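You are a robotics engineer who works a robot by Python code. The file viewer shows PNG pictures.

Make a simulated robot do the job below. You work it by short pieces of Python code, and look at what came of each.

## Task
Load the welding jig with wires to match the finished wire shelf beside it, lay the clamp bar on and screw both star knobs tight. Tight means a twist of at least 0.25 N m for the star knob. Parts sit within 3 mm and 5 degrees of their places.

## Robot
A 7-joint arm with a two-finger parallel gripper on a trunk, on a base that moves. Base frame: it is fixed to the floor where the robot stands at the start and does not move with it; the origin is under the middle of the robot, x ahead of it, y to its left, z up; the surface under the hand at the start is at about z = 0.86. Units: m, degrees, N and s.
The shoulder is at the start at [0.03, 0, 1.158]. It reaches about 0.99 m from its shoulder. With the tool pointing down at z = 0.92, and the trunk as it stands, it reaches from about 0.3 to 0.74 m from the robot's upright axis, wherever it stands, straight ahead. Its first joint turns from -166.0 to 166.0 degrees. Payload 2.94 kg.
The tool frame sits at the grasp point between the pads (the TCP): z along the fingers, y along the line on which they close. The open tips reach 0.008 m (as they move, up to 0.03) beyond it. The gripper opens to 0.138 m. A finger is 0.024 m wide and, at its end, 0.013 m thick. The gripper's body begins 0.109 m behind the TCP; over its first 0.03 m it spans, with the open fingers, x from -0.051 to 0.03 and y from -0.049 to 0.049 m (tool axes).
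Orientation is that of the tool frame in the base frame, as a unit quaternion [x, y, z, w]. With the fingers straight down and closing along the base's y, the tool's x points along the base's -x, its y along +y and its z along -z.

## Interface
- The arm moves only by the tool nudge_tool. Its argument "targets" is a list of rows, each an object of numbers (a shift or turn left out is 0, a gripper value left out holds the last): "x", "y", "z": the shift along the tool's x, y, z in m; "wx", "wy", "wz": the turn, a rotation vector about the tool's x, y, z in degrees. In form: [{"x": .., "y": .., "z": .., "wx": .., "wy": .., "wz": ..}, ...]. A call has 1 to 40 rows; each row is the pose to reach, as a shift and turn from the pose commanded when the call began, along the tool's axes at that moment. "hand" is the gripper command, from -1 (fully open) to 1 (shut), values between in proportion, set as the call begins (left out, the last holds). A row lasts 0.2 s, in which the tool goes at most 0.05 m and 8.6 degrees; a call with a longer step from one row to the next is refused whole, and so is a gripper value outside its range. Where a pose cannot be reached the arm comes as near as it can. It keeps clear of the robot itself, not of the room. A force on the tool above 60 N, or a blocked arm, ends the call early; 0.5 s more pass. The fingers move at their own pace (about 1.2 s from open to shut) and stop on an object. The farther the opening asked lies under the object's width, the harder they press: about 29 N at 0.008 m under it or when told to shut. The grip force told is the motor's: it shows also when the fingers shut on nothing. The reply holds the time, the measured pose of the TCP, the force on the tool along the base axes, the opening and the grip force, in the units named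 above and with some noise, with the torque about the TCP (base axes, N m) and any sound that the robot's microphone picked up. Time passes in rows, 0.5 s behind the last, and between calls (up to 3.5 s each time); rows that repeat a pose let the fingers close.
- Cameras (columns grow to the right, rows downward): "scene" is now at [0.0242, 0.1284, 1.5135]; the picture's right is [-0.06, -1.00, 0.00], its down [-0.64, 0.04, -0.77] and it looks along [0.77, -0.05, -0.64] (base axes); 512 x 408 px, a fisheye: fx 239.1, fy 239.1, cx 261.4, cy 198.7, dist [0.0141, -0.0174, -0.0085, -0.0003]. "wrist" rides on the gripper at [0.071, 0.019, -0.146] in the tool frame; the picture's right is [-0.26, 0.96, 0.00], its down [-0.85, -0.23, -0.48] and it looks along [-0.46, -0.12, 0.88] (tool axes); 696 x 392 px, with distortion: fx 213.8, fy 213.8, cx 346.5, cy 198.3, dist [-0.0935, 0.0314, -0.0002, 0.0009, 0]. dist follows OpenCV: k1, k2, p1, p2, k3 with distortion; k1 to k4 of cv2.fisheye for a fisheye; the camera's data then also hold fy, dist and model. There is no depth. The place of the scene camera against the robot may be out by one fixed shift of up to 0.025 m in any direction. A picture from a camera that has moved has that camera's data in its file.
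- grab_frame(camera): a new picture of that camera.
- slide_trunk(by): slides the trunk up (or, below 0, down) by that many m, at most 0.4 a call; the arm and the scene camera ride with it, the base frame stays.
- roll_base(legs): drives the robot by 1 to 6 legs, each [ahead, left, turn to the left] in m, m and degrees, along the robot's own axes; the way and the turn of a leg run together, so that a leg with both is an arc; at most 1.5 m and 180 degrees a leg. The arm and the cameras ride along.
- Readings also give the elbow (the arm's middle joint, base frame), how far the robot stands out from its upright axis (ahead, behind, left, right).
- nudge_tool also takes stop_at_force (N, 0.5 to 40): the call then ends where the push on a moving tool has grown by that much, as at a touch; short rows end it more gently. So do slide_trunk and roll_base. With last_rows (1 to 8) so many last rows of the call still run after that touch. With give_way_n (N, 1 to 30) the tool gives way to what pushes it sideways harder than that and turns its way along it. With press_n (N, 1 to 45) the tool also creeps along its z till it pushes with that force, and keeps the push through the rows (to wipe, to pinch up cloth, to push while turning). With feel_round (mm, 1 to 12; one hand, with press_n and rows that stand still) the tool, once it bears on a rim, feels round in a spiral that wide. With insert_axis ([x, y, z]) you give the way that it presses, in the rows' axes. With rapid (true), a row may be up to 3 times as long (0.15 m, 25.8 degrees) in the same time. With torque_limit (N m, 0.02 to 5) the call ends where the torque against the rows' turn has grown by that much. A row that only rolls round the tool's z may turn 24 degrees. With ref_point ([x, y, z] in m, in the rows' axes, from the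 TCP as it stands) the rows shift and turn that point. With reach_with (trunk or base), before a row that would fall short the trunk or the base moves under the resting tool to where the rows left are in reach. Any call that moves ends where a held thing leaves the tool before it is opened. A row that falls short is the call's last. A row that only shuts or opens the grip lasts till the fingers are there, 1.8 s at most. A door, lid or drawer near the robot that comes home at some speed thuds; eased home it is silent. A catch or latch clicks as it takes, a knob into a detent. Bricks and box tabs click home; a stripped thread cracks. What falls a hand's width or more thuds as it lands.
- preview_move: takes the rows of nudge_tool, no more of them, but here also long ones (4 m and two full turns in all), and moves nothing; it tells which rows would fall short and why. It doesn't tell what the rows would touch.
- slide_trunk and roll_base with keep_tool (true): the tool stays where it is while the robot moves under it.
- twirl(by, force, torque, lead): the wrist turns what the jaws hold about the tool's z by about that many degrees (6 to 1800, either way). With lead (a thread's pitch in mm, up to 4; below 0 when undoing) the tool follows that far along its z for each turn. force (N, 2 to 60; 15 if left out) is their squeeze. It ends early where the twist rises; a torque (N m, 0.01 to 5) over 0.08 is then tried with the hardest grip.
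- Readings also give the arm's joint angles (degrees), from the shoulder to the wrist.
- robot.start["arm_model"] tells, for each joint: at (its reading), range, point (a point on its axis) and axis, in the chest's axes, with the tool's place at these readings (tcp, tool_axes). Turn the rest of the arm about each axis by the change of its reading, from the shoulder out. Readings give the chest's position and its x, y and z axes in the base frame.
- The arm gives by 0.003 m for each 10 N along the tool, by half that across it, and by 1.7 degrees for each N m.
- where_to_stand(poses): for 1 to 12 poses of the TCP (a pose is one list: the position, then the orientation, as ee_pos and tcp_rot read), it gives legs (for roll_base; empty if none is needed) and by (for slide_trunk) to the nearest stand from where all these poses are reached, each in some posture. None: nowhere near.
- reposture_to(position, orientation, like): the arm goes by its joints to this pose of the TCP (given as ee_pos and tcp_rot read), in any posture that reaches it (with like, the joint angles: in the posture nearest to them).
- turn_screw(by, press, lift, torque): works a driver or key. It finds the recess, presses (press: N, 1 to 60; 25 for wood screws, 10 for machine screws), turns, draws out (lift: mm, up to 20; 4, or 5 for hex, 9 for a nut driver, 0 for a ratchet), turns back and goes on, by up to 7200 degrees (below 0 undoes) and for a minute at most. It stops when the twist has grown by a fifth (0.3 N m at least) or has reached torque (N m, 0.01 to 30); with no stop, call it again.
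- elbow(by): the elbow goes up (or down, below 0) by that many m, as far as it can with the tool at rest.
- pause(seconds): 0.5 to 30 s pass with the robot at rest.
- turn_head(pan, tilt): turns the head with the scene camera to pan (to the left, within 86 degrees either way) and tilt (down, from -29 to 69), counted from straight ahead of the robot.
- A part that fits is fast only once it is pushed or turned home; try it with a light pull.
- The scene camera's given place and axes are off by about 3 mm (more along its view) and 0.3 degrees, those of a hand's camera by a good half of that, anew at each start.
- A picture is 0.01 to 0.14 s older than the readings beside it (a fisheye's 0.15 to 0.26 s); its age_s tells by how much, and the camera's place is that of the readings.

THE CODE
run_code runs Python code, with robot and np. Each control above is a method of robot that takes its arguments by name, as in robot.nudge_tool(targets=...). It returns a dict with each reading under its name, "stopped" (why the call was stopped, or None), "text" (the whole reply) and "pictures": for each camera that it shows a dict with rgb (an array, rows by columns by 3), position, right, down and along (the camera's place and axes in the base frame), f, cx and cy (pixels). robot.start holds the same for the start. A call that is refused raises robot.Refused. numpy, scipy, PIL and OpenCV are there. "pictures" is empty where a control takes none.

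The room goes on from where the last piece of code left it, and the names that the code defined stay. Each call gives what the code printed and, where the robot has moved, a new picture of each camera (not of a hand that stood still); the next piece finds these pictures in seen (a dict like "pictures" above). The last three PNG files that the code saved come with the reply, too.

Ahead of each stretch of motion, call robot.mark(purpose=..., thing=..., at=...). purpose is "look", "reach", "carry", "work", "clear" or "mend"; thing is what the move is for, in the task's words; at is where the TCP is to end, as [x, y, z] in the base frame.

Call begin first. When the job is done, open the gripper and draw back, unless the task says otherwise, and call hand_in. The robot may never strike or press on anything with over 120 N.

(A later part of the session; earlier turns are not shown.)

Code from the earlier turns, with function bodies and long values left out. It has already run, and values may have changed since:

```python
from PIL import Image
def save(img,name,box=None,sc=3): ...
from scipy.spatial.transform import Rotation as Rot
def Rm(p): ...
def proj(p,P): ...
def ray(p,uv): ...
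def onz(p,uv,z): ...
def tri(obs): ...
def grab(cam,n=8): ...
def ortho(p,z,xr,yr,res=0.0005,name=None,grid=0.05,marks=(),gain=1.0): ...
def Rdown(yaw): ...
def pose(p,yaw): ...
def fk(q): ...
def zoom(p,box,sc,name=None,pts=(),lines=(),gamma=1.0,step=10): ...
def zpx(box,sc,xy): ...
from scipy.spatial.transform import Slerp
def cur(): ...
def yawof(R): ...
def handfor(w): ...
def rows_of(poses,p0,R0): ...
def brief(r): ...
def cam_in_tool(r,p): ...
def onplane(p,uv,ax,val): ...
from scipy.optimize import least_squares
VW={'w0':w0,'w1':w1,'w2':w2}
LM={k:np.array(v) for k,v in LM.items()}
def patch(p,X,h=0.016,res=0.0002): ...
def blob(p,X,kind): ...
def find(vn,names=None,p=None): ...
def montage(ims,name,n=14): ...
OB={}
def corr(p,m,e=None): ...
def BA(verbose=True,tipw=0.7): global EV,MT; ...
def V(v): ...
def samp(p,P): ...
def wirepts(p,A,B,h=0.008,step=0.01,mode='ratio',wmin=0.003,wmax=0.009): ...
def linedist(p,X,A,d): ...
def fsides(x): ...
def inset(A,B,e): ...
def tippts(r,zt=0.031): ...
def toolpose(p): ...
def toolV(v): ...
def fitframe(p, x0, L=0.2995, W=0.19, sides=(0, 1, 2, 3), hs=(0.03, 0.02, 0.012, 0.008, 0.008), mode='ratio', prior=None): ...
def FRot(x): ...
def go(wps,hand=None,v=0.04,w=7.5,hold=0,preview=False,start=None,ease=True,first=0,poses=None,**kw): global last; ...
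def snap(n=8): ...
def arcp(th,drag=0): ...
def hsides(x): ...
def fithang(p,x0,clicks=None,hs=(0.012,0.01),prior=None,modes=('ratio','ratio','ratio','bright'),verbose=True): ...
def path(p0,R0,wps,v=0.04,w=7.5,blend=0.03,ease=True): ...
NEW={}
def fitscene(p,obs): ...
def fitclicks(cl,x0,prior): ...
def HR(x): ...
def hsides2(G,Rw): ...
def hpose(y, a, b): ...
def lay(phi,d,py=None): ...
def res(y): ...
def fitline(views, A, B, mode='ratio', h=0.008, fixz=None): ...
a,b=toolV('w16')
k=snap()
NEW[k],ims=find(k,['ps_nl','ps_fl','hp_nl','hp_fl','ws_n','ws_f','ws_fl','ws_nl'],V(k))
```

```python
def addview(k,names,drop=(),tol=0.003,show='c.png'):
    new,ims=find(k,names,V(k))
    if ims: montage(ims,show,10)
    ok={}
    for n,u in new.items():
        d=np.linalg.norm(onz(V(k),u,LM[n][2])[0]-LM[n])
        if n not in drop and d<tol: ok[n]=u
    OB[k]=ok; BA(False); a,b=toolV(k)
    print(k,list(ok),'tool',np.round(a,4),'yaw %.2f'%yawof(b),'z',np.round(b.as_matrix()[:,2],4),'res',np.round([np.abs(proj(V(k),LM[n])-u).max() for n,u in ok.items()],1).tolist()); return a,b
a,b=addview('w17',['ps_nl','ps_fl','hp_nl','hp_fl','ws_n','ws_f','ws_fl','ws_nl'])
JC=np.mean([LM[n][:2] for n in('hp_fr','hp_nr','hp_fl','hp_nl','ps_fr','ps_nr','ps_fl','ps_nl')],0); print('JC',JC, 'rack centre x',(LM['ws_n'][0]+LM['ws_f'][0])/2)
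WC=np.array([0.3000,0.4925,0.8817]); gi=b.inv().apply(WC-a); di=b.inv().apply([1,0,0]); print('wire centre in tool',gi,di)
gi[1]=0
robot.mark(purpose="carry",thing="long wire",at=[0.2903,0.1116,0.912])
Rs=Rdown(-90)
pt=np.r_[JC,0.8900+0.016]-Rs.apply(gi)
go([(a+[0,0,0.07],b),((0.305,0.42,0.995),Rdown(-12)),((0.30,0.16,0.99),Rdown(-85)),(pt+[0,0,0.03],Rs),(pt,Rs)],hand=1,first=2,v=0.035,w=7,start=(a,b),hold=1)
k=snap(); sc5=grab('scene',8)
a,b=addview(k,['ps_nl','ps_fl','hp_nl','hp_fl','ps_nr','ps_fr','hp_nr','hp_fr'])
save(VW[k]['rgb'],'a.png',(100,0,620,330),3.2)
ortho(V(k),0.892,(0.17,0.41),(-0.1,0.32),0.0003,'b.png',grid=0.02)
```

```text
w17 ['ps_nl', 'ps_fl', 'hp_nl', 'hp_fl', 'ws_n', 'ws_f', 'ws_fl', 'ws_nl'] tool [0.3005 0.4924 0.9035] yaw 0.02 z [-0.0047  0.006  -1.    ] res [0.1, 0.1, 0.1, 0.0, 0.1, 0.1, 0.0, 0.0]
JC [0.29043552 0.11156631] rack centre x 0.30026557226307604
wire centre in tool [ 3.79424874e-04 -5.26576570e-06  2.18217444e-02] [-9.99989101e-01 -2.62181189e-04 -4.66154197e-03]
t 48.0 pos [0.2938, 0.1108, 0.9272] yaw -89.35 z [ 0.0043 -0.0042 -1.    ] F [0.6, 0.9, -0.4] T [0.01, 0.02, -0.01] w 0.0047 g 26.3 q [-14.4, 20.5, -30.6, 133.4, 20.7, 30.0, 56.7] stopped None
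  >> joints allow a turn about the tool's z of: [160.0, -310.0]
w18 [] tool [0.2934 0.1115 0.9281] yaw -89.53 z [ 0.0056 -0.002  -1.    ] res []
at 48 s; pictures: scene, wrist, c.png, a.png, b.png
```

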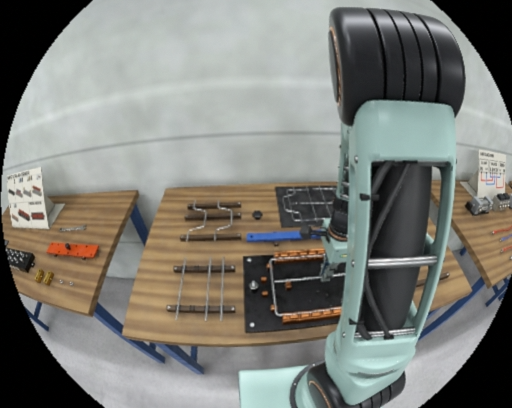

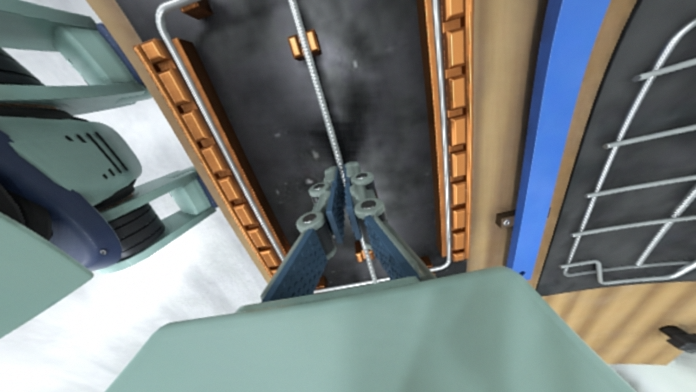

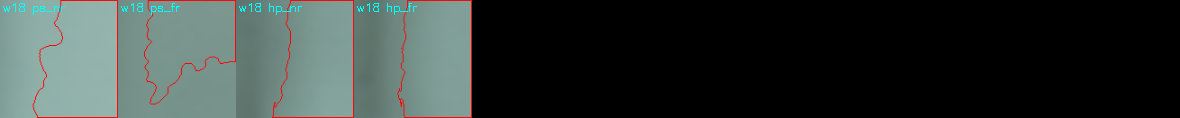

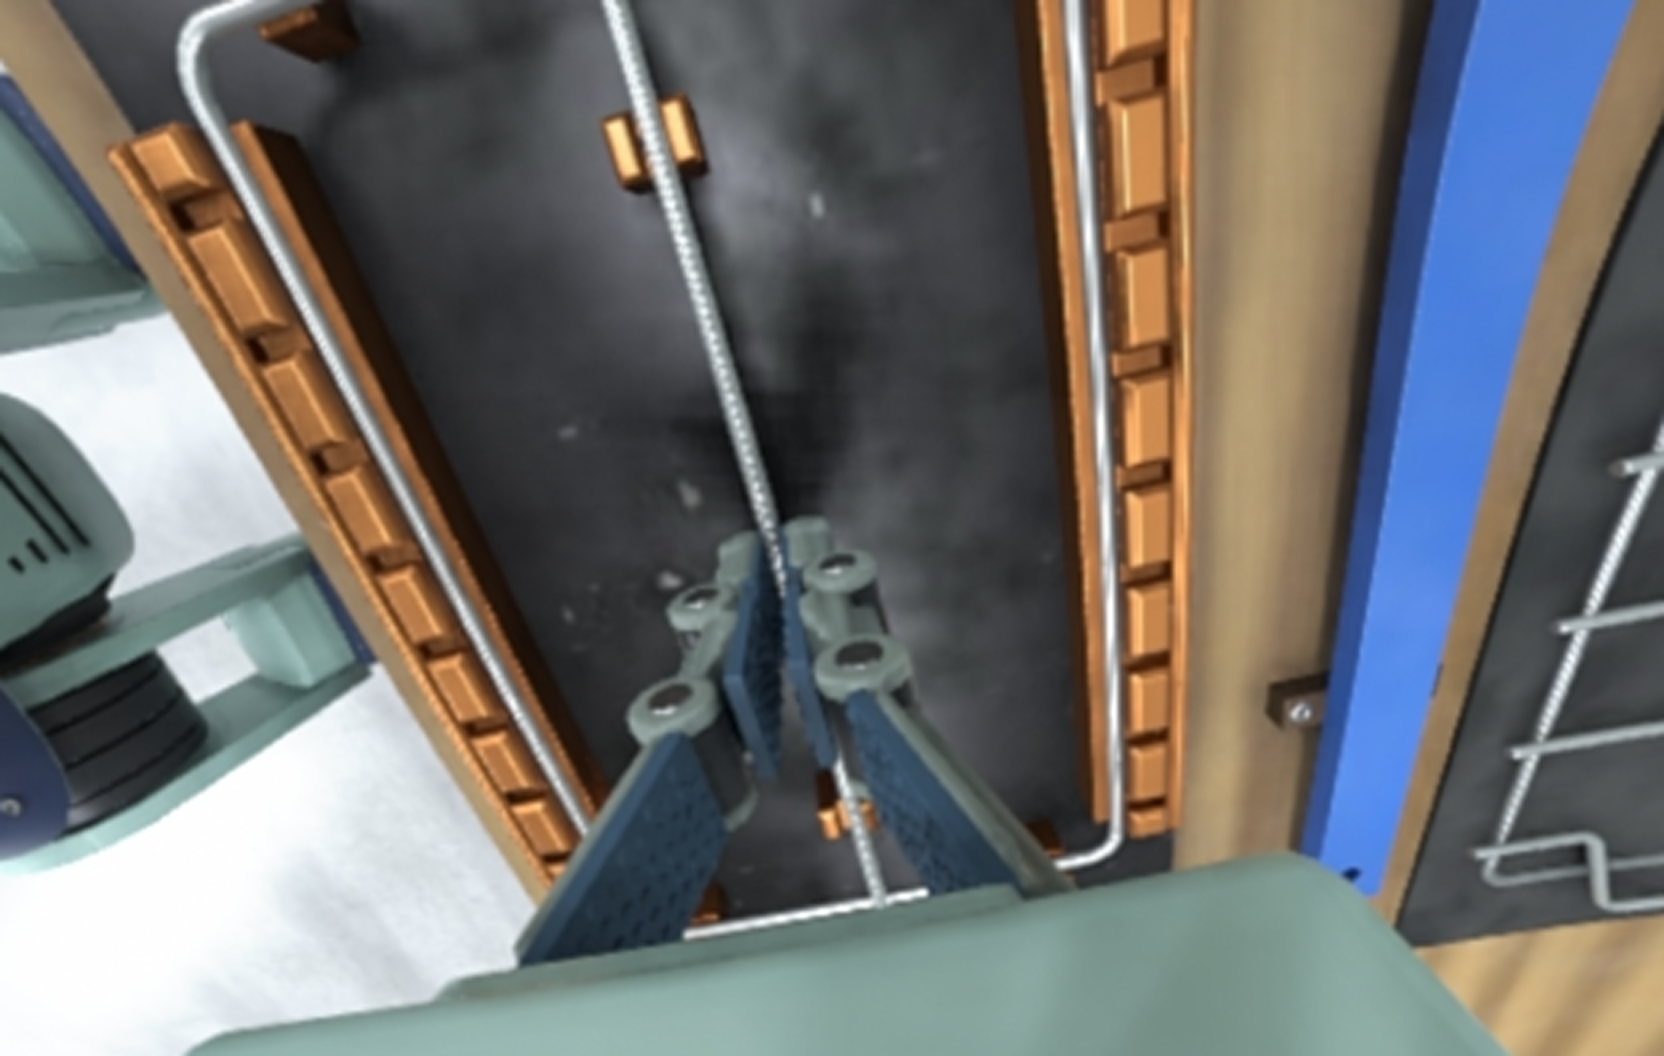

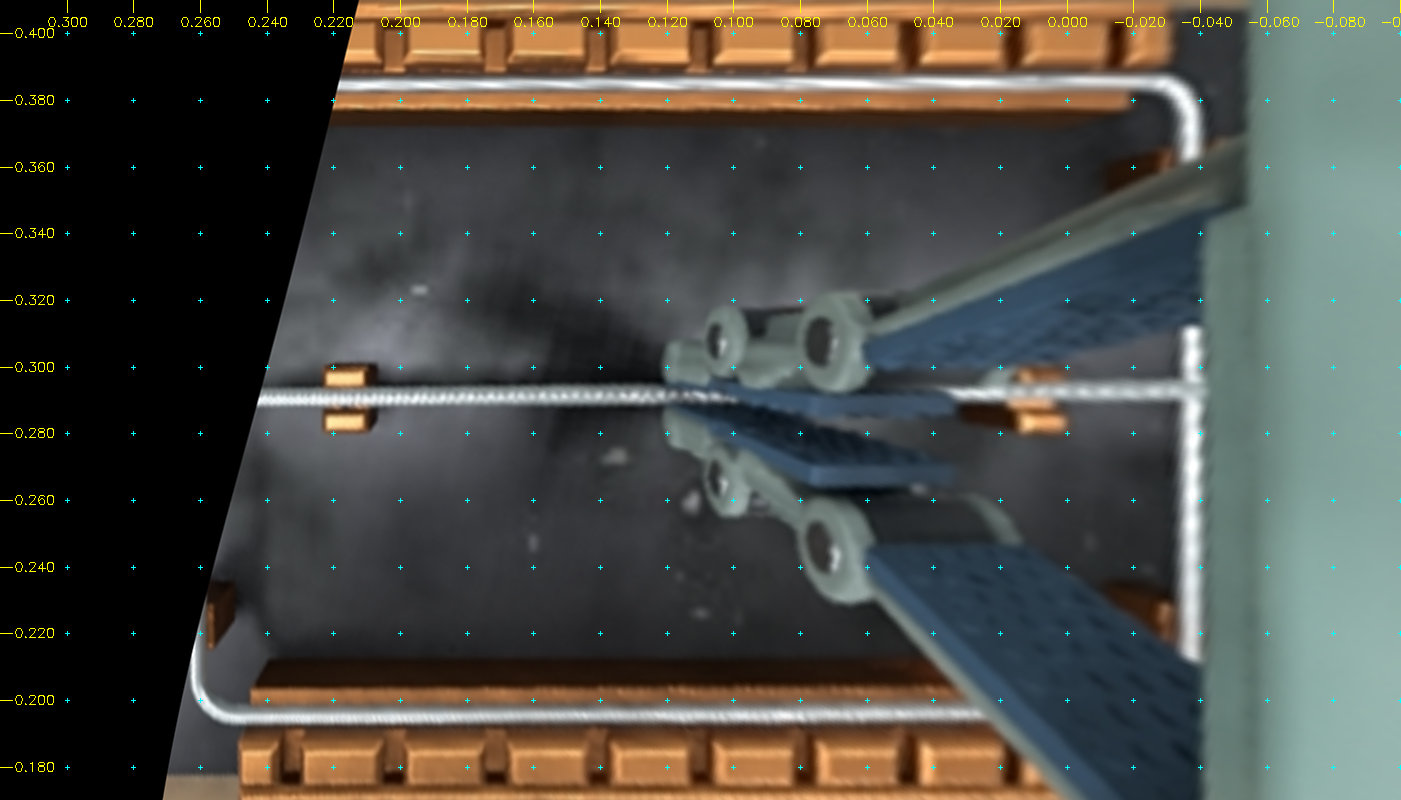

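```python
a,b=toolV('w18')
T=np.array([0.2904,0.1109,0]); Rs=Rdown(-90.03)
ps=[(np.r_[T[:2]+(a[:2]-T[:2])*f_,z_],Slerp([0,1],Rot.concatenate([Rs,b]))(f_)) for f_,z_ in ((0.5,0.9262),(0,0.9235),(0,0.921),(0,0.9185),(0,0.916),(0,0.914),(0,0.9125),(0,0.911),(0,0.9098))]
go([],poses=ps,start=(a,b),stop_at_force=3)
k=snap(); sc6=grab('scene',8); print(toolV(k)[0])
save(VW[k]['rgb'],'a.png',(100,0,620,330),3.2)
ortho(V(k),0.8902,(0.17,0.41),(-0.1,0.32),0.0003,'b.png',grid=0.02)
```

```text
t 50.4 pos [0.2907, 0.1113, 0.9127] yaw -90.00 z [-0.0028  0.0028 -1.    ] F [0.7, -0.6, -0.7] T [0.0, -0.01, 0.03] w 0.0047 g 26.9 q [-12.3, 22.7, -28.7, 133.8, 23.3, 28.2, 54.6] stopped stopped in row 9: the force on the tool changed by as much as was asked; the commanded pose now lies on the row's line, as far along as the tool got
  >> joints allow a turn about the tool's z of: [160.0, -310.0]
  >> stopped in row 9: the force on the tool changed by as much as was asked; the commanded pose now lies on the row's line, as far along as the tool got
[0.28906523 0.11083054 0.91347691]
at 50 s; pictures: scene, wrist, a.png, b.png
```

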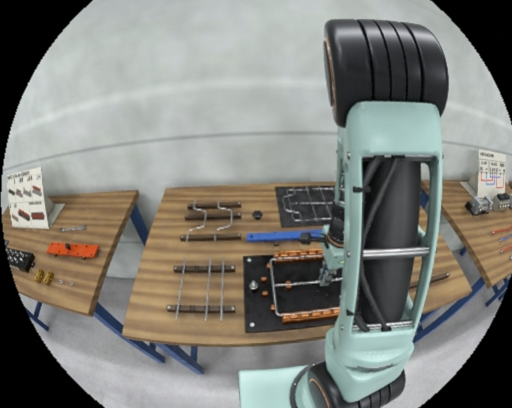

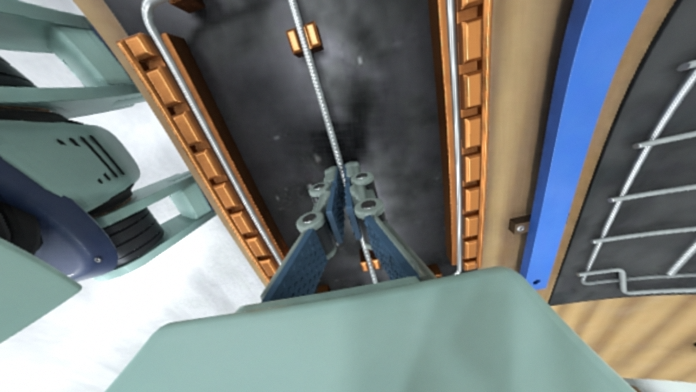

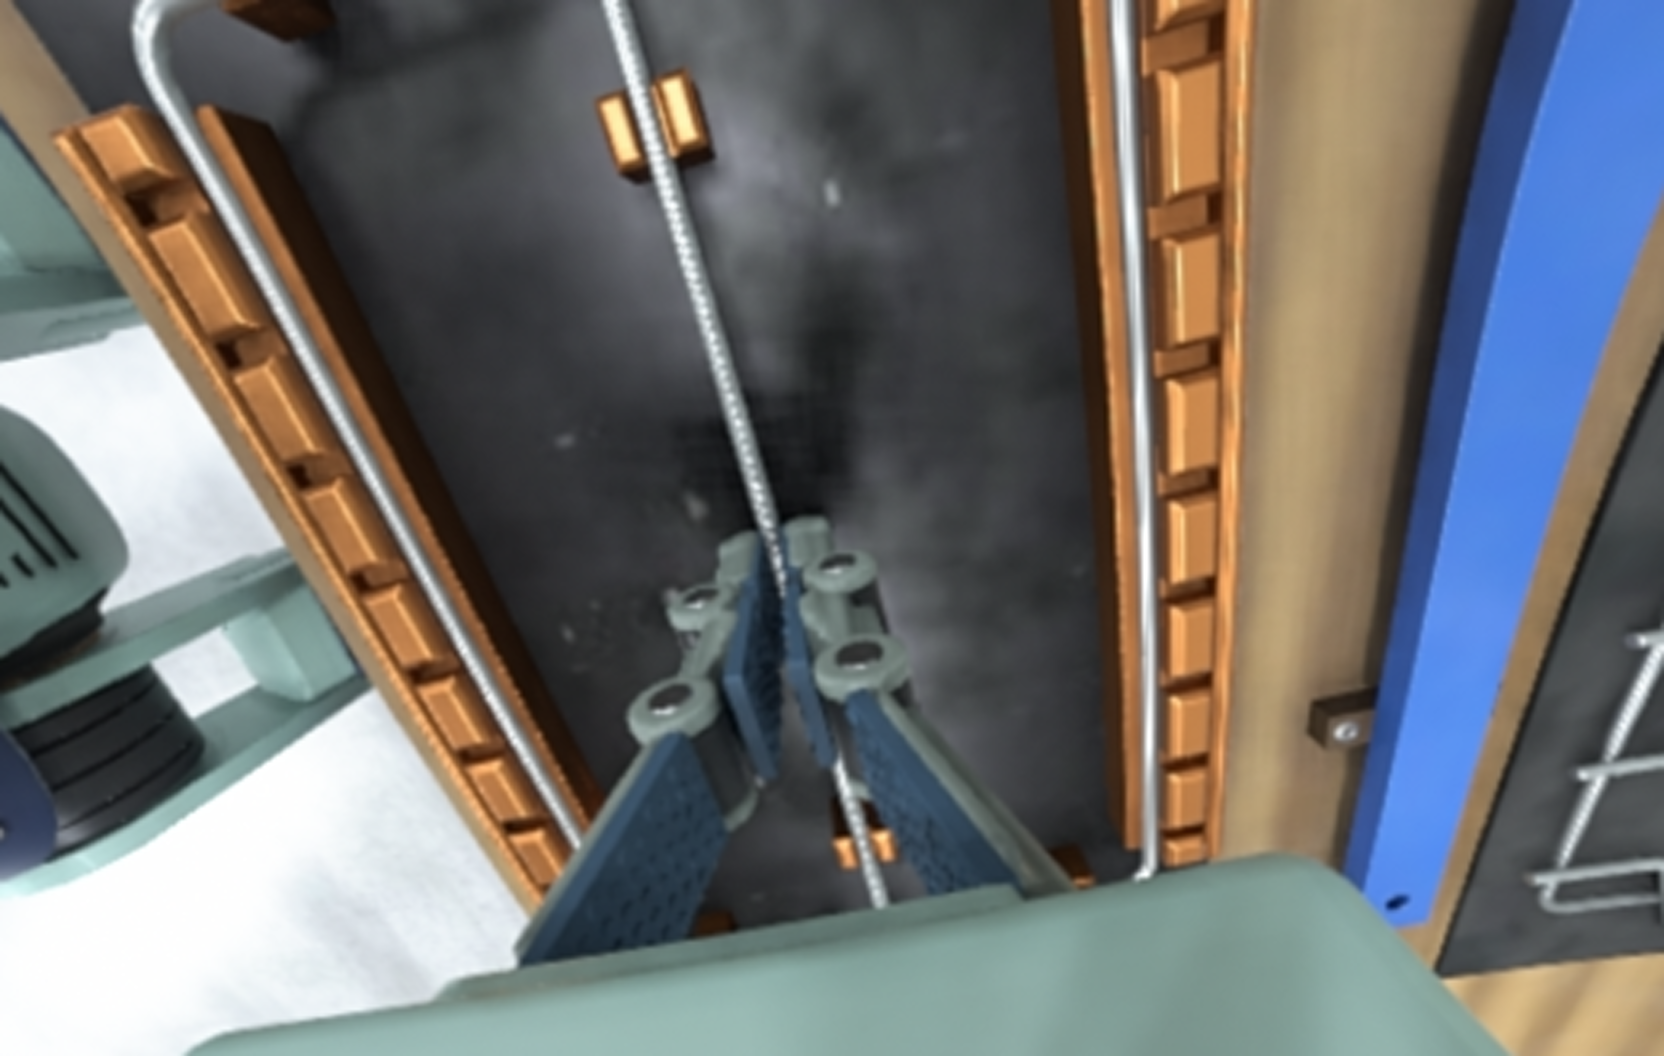

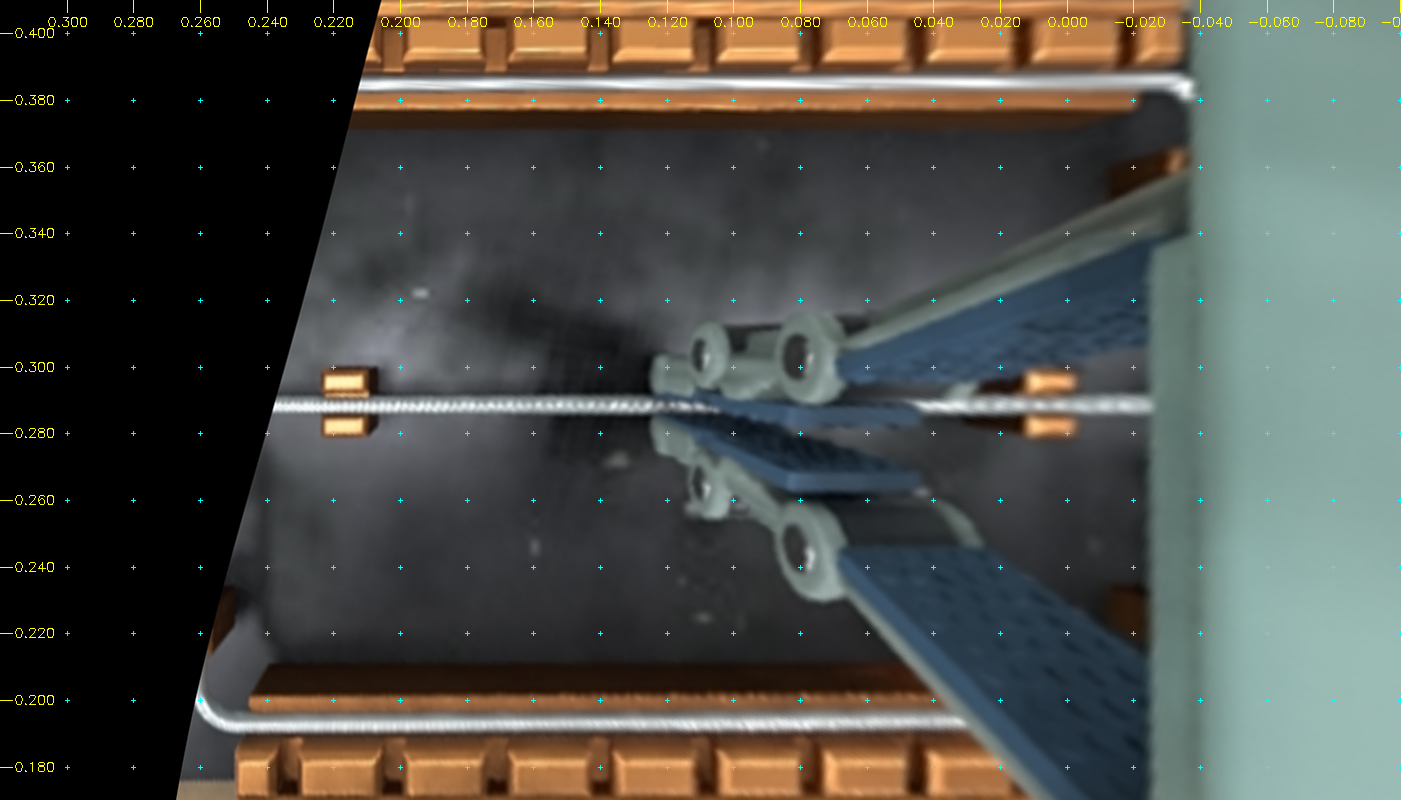

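```python
RC={'R':Rdown(-90.03),'n':1}
def mv(wps,start=None,**kw):
    # rows from the tracked commanded orientation, so that long moves do not multiply the reading's angle error
    p0=cur()[0] if start is None else start
    r_=go(wps,start=(p0,RC['R']),**kw)
    if kw.get('preview'): return r_
    tgt=(kw.get('poses') or wps)[-1][1]; RC['n']=min(RC['n']+1,5)
    RC['R']=Slerp([0,1],Rot.concatenate([tgt,cur()[1]]))(1/RC['n']); return r_
a=np.array([0.2901,0.1110,0.9126])
robot.mark(purpose="reach",thing="cross wire",at=[0.280,0.4085,0.9045])
mv([(a+[0,0,0.05],Rdown(-90)),((0.288,0.17,0.99),Rdown(-70)),((0.282,0.36,0.99),Rdown(-8)),((0.280,0.4085,0.96),Rdown(0)),((0.280,0.4085,0.9045),Rdown(0))],start=a,hand=handfor(0.021),first=1,v=0.035,w=7.5,hold=1)
k=snap(); sc7=grab('scene',8)
a,b=addview(k,['ps_nl','ps_fl','hp_nl','hp_fl','ws_n','ws_f','ws_fl','ws_nl'])
ortho(V(k),0.8902,(0.17,0.45),(-0.06,0.56),0.0004,'b.png',grid=0.02)
save(VW[k]['rgb'],'a.png',(0,0,520,330),3.2)
```

```text
t 54.9 pos [0.2795, 0.4081, 0.9057] yaw -0.34 z [-0.004 -0.002 -1.   ] F [0.6, 0.4, -0.7] T [0.03, -0.03, -0.04] w 0.0208 g 0.1 q [-39.3, 26.3, -5.7, 125.0, 5.1, 29.2, 30.0] stopped None
  >> joints allow a turn about the tool's z of: [190.0, -260.0]
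w20 ['ps_nl', 'ps_fl', 'hp_nl', 'ws_n', 'ws_f', 'ws_fl', 'ws_nl'] tool [0.2795 0.4076 0.9046] yaw -0.40 z [-0.0046 -0.0041 -1.    ] res [0.1, 2.1, 0.1, 0.1, 0.2, 0.0, 0.2]
at 55 s; pictures: scene, wrist, c.png, b.png, a.png
```

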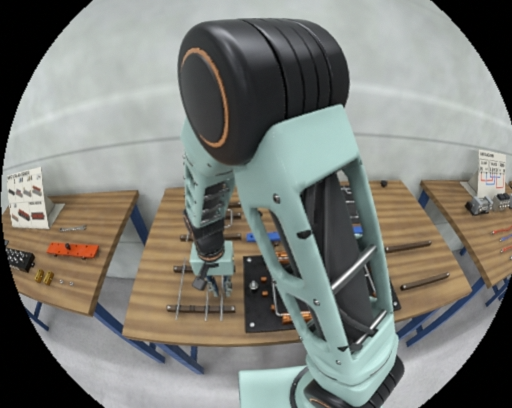

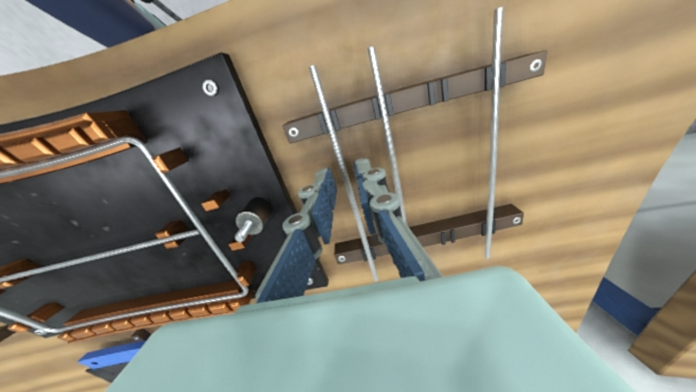

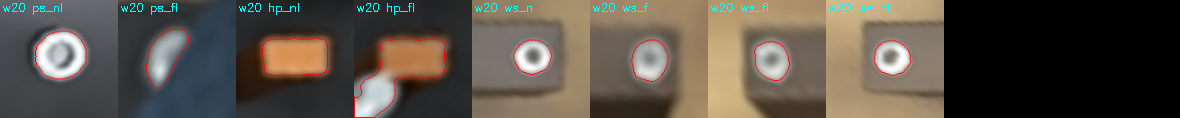

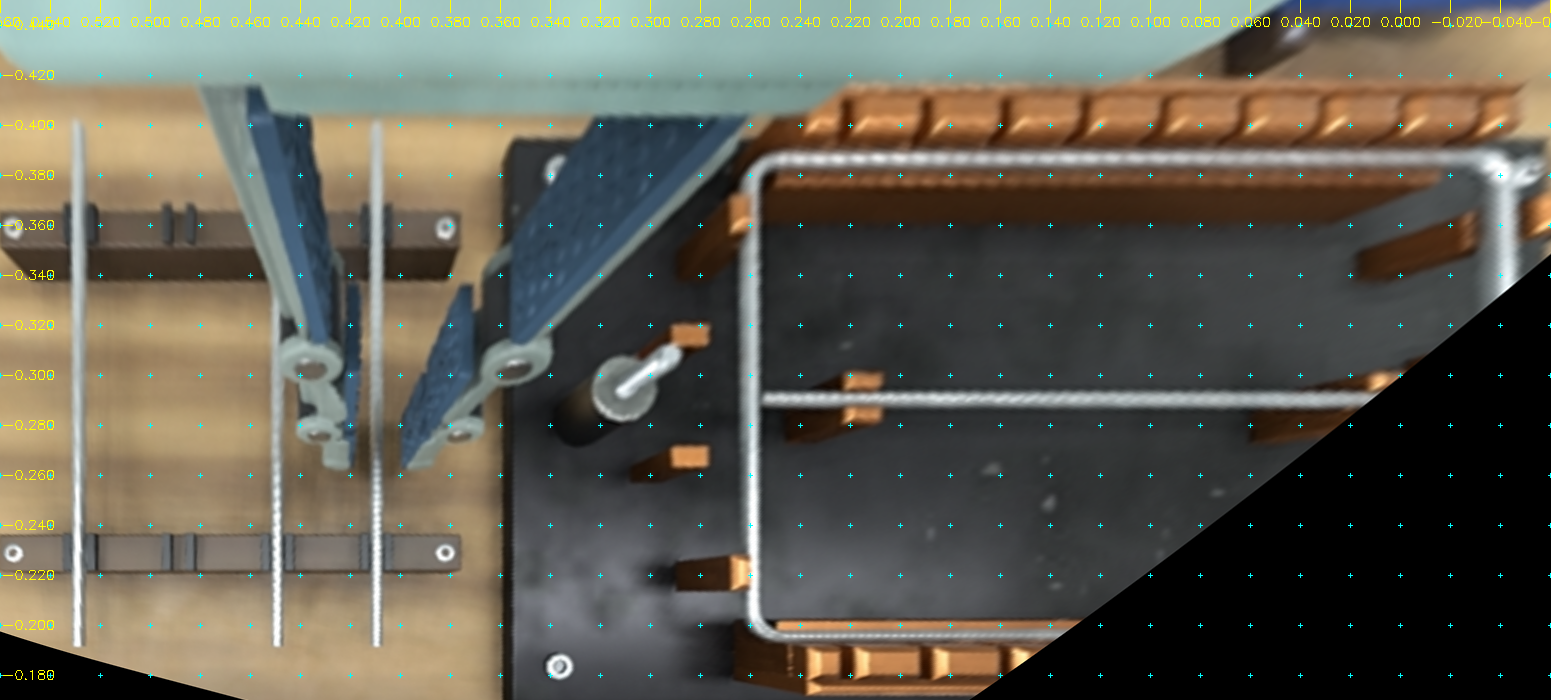

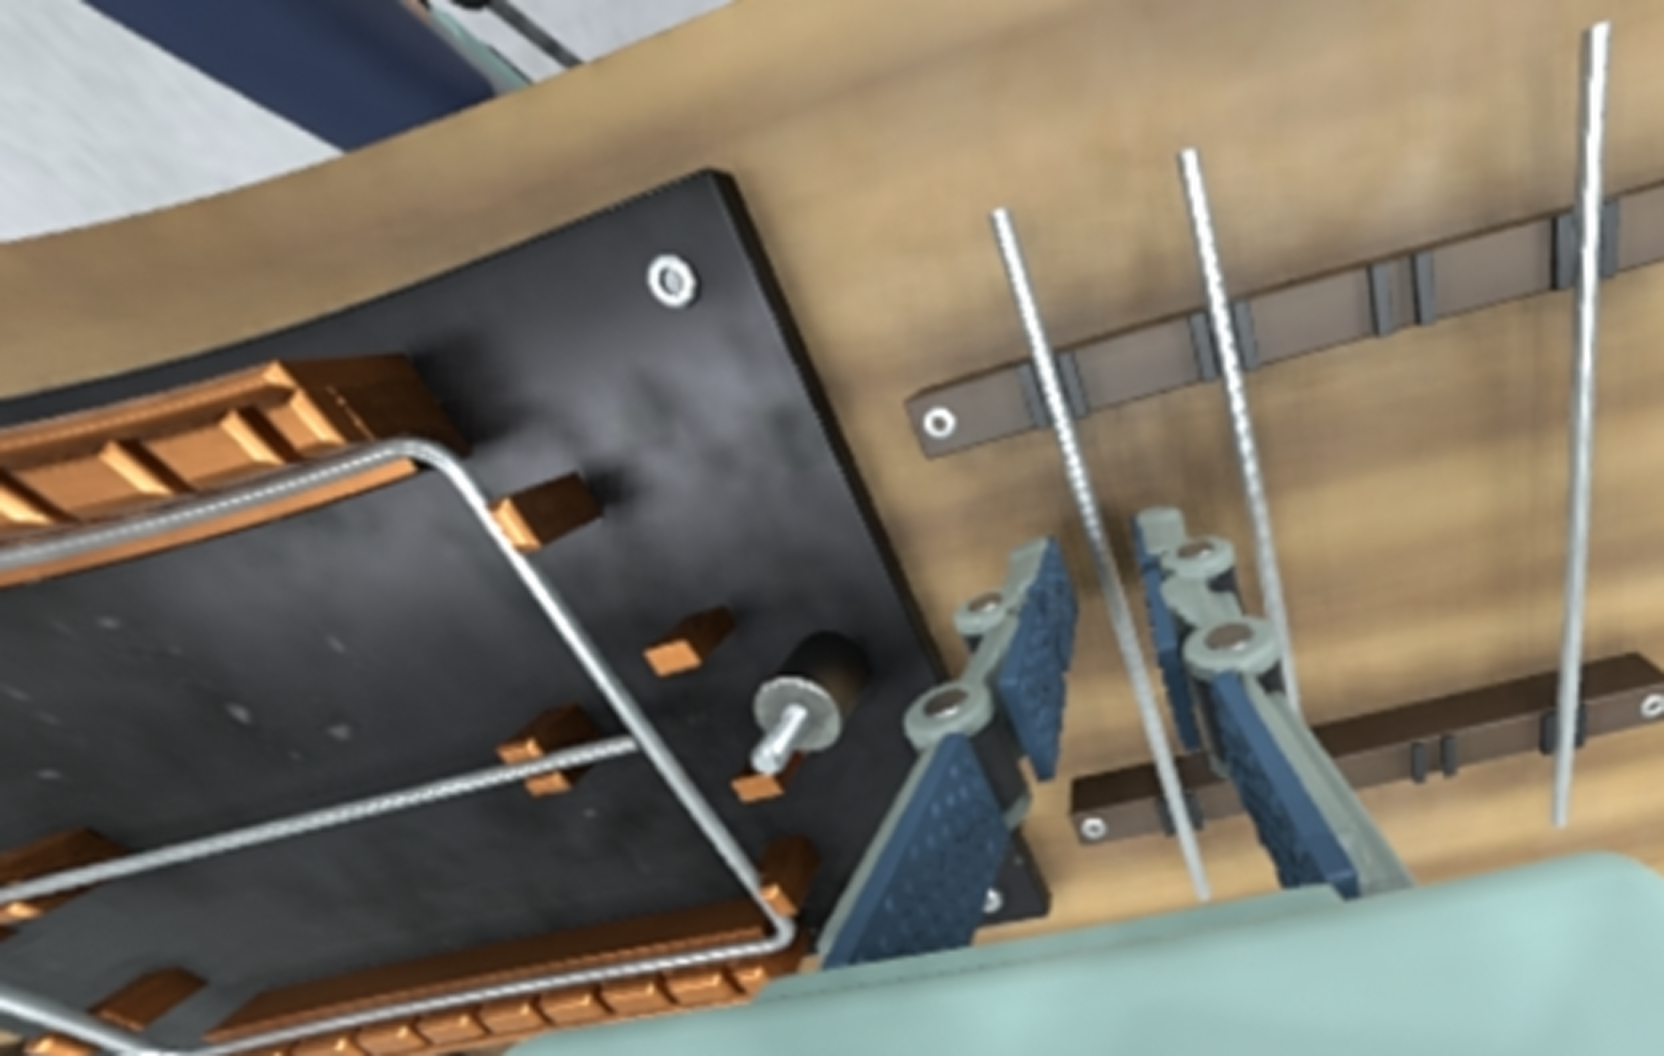

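```python
OB['w20'].pop('ps_fl'); BA(False)
def pick_and_hover(k,wy,ty,thing='cross wire',hov=0.014):
    a,b=toolV(k)
    gi=b.inv().apply(np.array([0.3001,wy,0.8817])-a); print('in tool',np.round(gi,4)); dy=gi[1]; gi[1]=0
    # pitch of the wire in the hand stays as gripped
    zt=b.as_matrix()[:,2]; Rs=Rot.from_euler('y',-np.arcsin(zt[0]))*Rdown(0)
    pt=np.array([JC[0],ty,0.8952+hov])-Rs.apply(gi)
    robot.mark(purpose="carry",thing=thing,at=[float(v) for v in pt-[0,0,hov]])
    mv([(a+[0,0,0.062],Rs),((a[0],a[1]-0.04,0.983),Rs),((pt[0],pt[1]+0.04,0.98),Rs),(pt+[0,0,0.03],Rs),(pt,Rs)],start=a,hand=1,first=2,v=0.035,hold=1)
    k2=snap()
    a,b=addview(k2,['ps_nl','ps_fl','hp_nl','hp_fl','ps_nr','ps_fr','hp_nr','hp_fr'],tol=0.0025)
    return k2,gi,Rs
k,gi,Rs=pick_and_hover('w20',0.4085,JC[1]-0.06)
def showjig(k,z,name='b.png',yr=(-0.1,0.32),res=0.0003): return ortho(V(k),z,(0.16,0.42),yr,res,name,grid=0.02)
def heldwire(k,gi,half=0.11):
    a,b=toolV(k); C=a+b.apply(gi); d=b.apply([-1,0,0]); p=V(k)
    pts=[q[0] for q in wirepts(p,C-d*0.085,C+d*0.1,h=0.006,mode='bright',step=0.008)]
    P=np.array([onz(p,proj(p,q),C[2])[0] for q in pts]); 
    s=least_squares(lambda x:(x[0]+x[1]*(P[:,0]-JC[0])-P[:,1])*1e3,[C[1],0],loss='soft_l1',f_scale=0.3)
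    print('centre by grip',np.round(C,4),'line y %.4f yaw %.2f'%(s.x[0],np.degrees(s.x[1])),len(P),'ends z',np.round([(C-d*half)[2],(C+d*half)[2]],4))
    return C,s.x
C,ln=heldwire(k,gi)
showjig(k,C[2]); save(VW[k]['rgb'],'a.png',(100,0,620,330),3.2)
```

```text
in tool [-0.0207  0.001   0.0228]
t 59.4 pos [0.2707, 0.0509, 0.9315] yaw 0.23 z [-0.008 -0.    -1.   ] F [-0.4, 0.5, -0.2] T [0.02, 0.06, -0.04] w 0.0048 g 26.9 q [2.4, 19.1, -23.7, 132.9, 14.4, 30.7, -37.7] stopped None
  >> joints allow a turn about the tool's z of: [260.0, -210.0]
w21 ['ps_fl', 'hp_nl', 'hp_fl', 'ps_nr', 'ps_fr', 'hp_nr', 'hp_fr'] tool [0.2711 0.0499 0.9321] yaw 0.13 z [-8.3e-03  1.0e-04 -1.0e+00] res [0.2, 0.1, 0.1, 0.1, 0.1, 0.1, 0.1]
centre by grip [0.2916 0.0499 0.9091] line y 0.0499 yaw 0.23 15 ends z [0.91   0.9082]
at 59 s; pictures: scene, wrist, c.png, b.png, a.png
```

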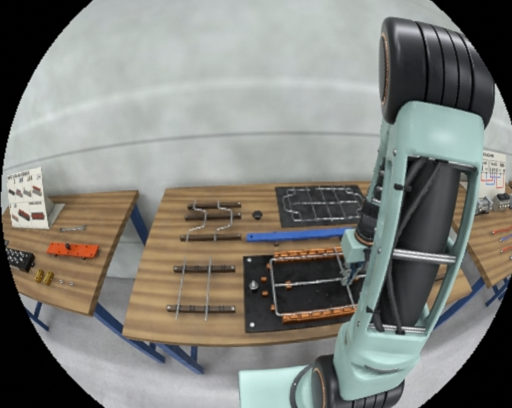

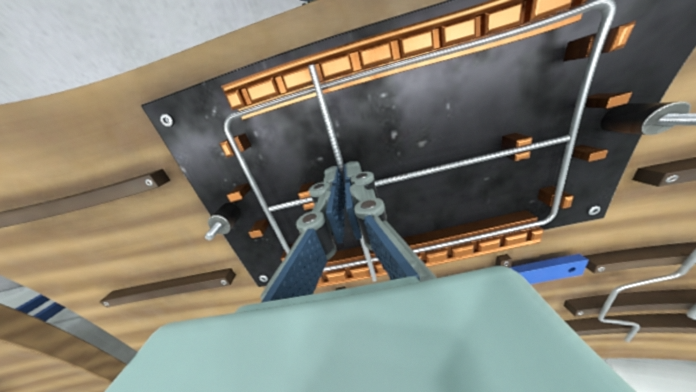

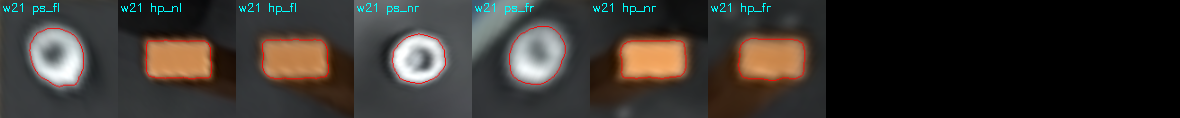

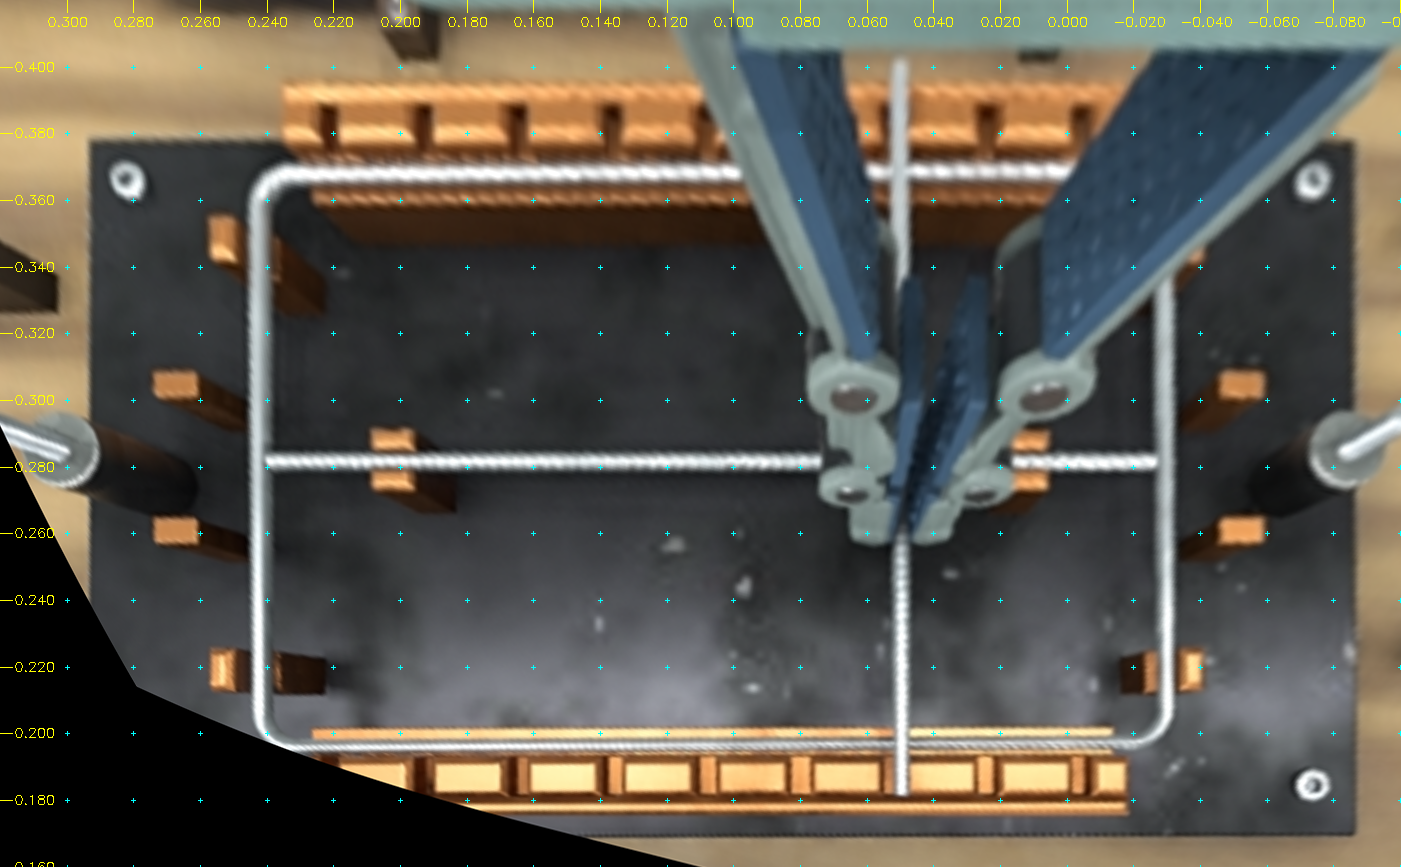

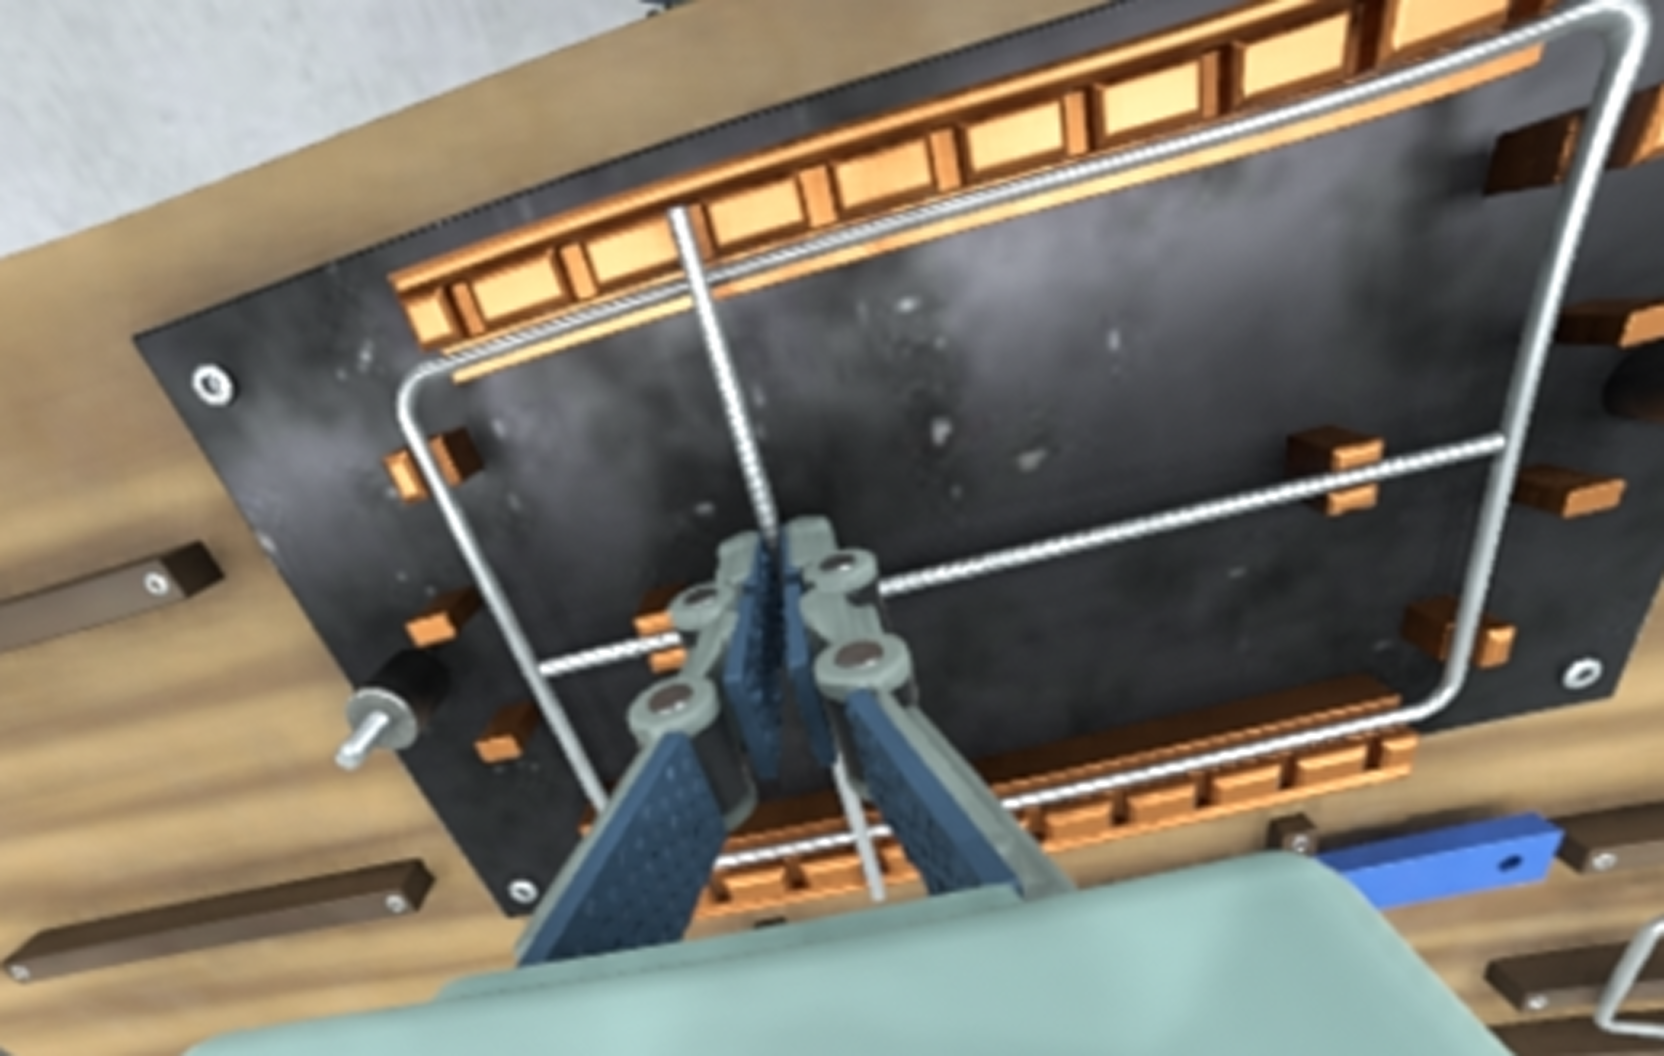

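```python
def lower(a,b,d,Rt,depth,force=3,extra=0.002):
    # d: sideways correction made in the first part of the way down
    zs=[0.002,0.0045]+list(np.arange(0.007,depth-0.002,0.0025))+list(np.arange(depth-0.001,depth+extra+1e-6,0.001))
    sl=Slerp([0,1],Rot.concatenate([b,Rt])); ps=[]
    for i,z in enumerate(zs):
        f_=min(1,(i+1)/2); ps.append((a+np.array([d[0]*f_,d[1]*f_,-z]),sl(f_)))
    RC['R']=Rt*b.inv()*RC['R']
    return go([],poses=ps,start=(a,b),stop_at_force=force)
def setwire(k,gi,Rs,ty):
    a,b=toolV(k); C,ln=heldwire(k,gi)
    Rt=Rot.from_euler('z',-ln[1]+np.radians(0)-np.radians(yawof(b))*0)*b
    zt=b.as_matrix()[0,2]-Rs.as_matrix()[0,2]; Rt=Rot.from_euler('y',zt)*Rt
    Cn=a+Rt.apply(gi)
    lower(a,b,(JC[0]-Cn[0],ty-ln[0]-(Cn[1]-C[1])),Rt,Cn[2]-0.8952)
    k2=snap(); addview(k2,['ps_nl','ps_fl','hp_nl','hp_fl','ps_nr','ps_fr','hp_nr','hp_fr'],tol=0.0025); heldwire(k2,gi)
    showjig(k2,0.8952); return k2
k=setwire(k,gi,Rs,JC[1]-0.06)
```

```text
centre by grip [0.2916 0.0499 0.9091] line y 0.0499 yaw 0.23 15 ends z [0.91   0.9082]
t 61.2 pos [0.27, 0.0513, 0.9198] yaw -0.11 z [ 0.002 -0.004 -1.   ] F [-0.3, -3.0, -1.0] T [-0.08, 0.0, 0.09] w 0.0048 g 27.2 q [3.4, 20.3, -22.5, 134.0, 16.1, 27.9, -38.8] stopped stopped in row 7: the force on the tool changed by as much as was asked; the commanded pose now lies on the row's line, as far along as the tool got
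  >> joints allow a turn about the tool's z of: [260.0, -210.0]
  >> stopped in row 7: the force on the tool changed by as much as was asked; the commanded pose now lies on the row's line, as far along as the tool got
w22 ['ps_fl', 'hp_nl', 'hp_fl', 'ps_nr', 'hp_nr', 'hp_fr'] tool [0.2699 0.0517 0.9209] yaw -0.24 z [ 0.0022 -0.0039 -1.    ] res [0.1, 0.1, 0.1, 0.1, 0.1, 0.1]
centre by grip [0.2906 0.0516 0.8982] line y 0.0516 yaw 0.01 15 ends z [0.8979 0.8984]
at 61 s; pictures: scene, wrist, c.png, b.png
```

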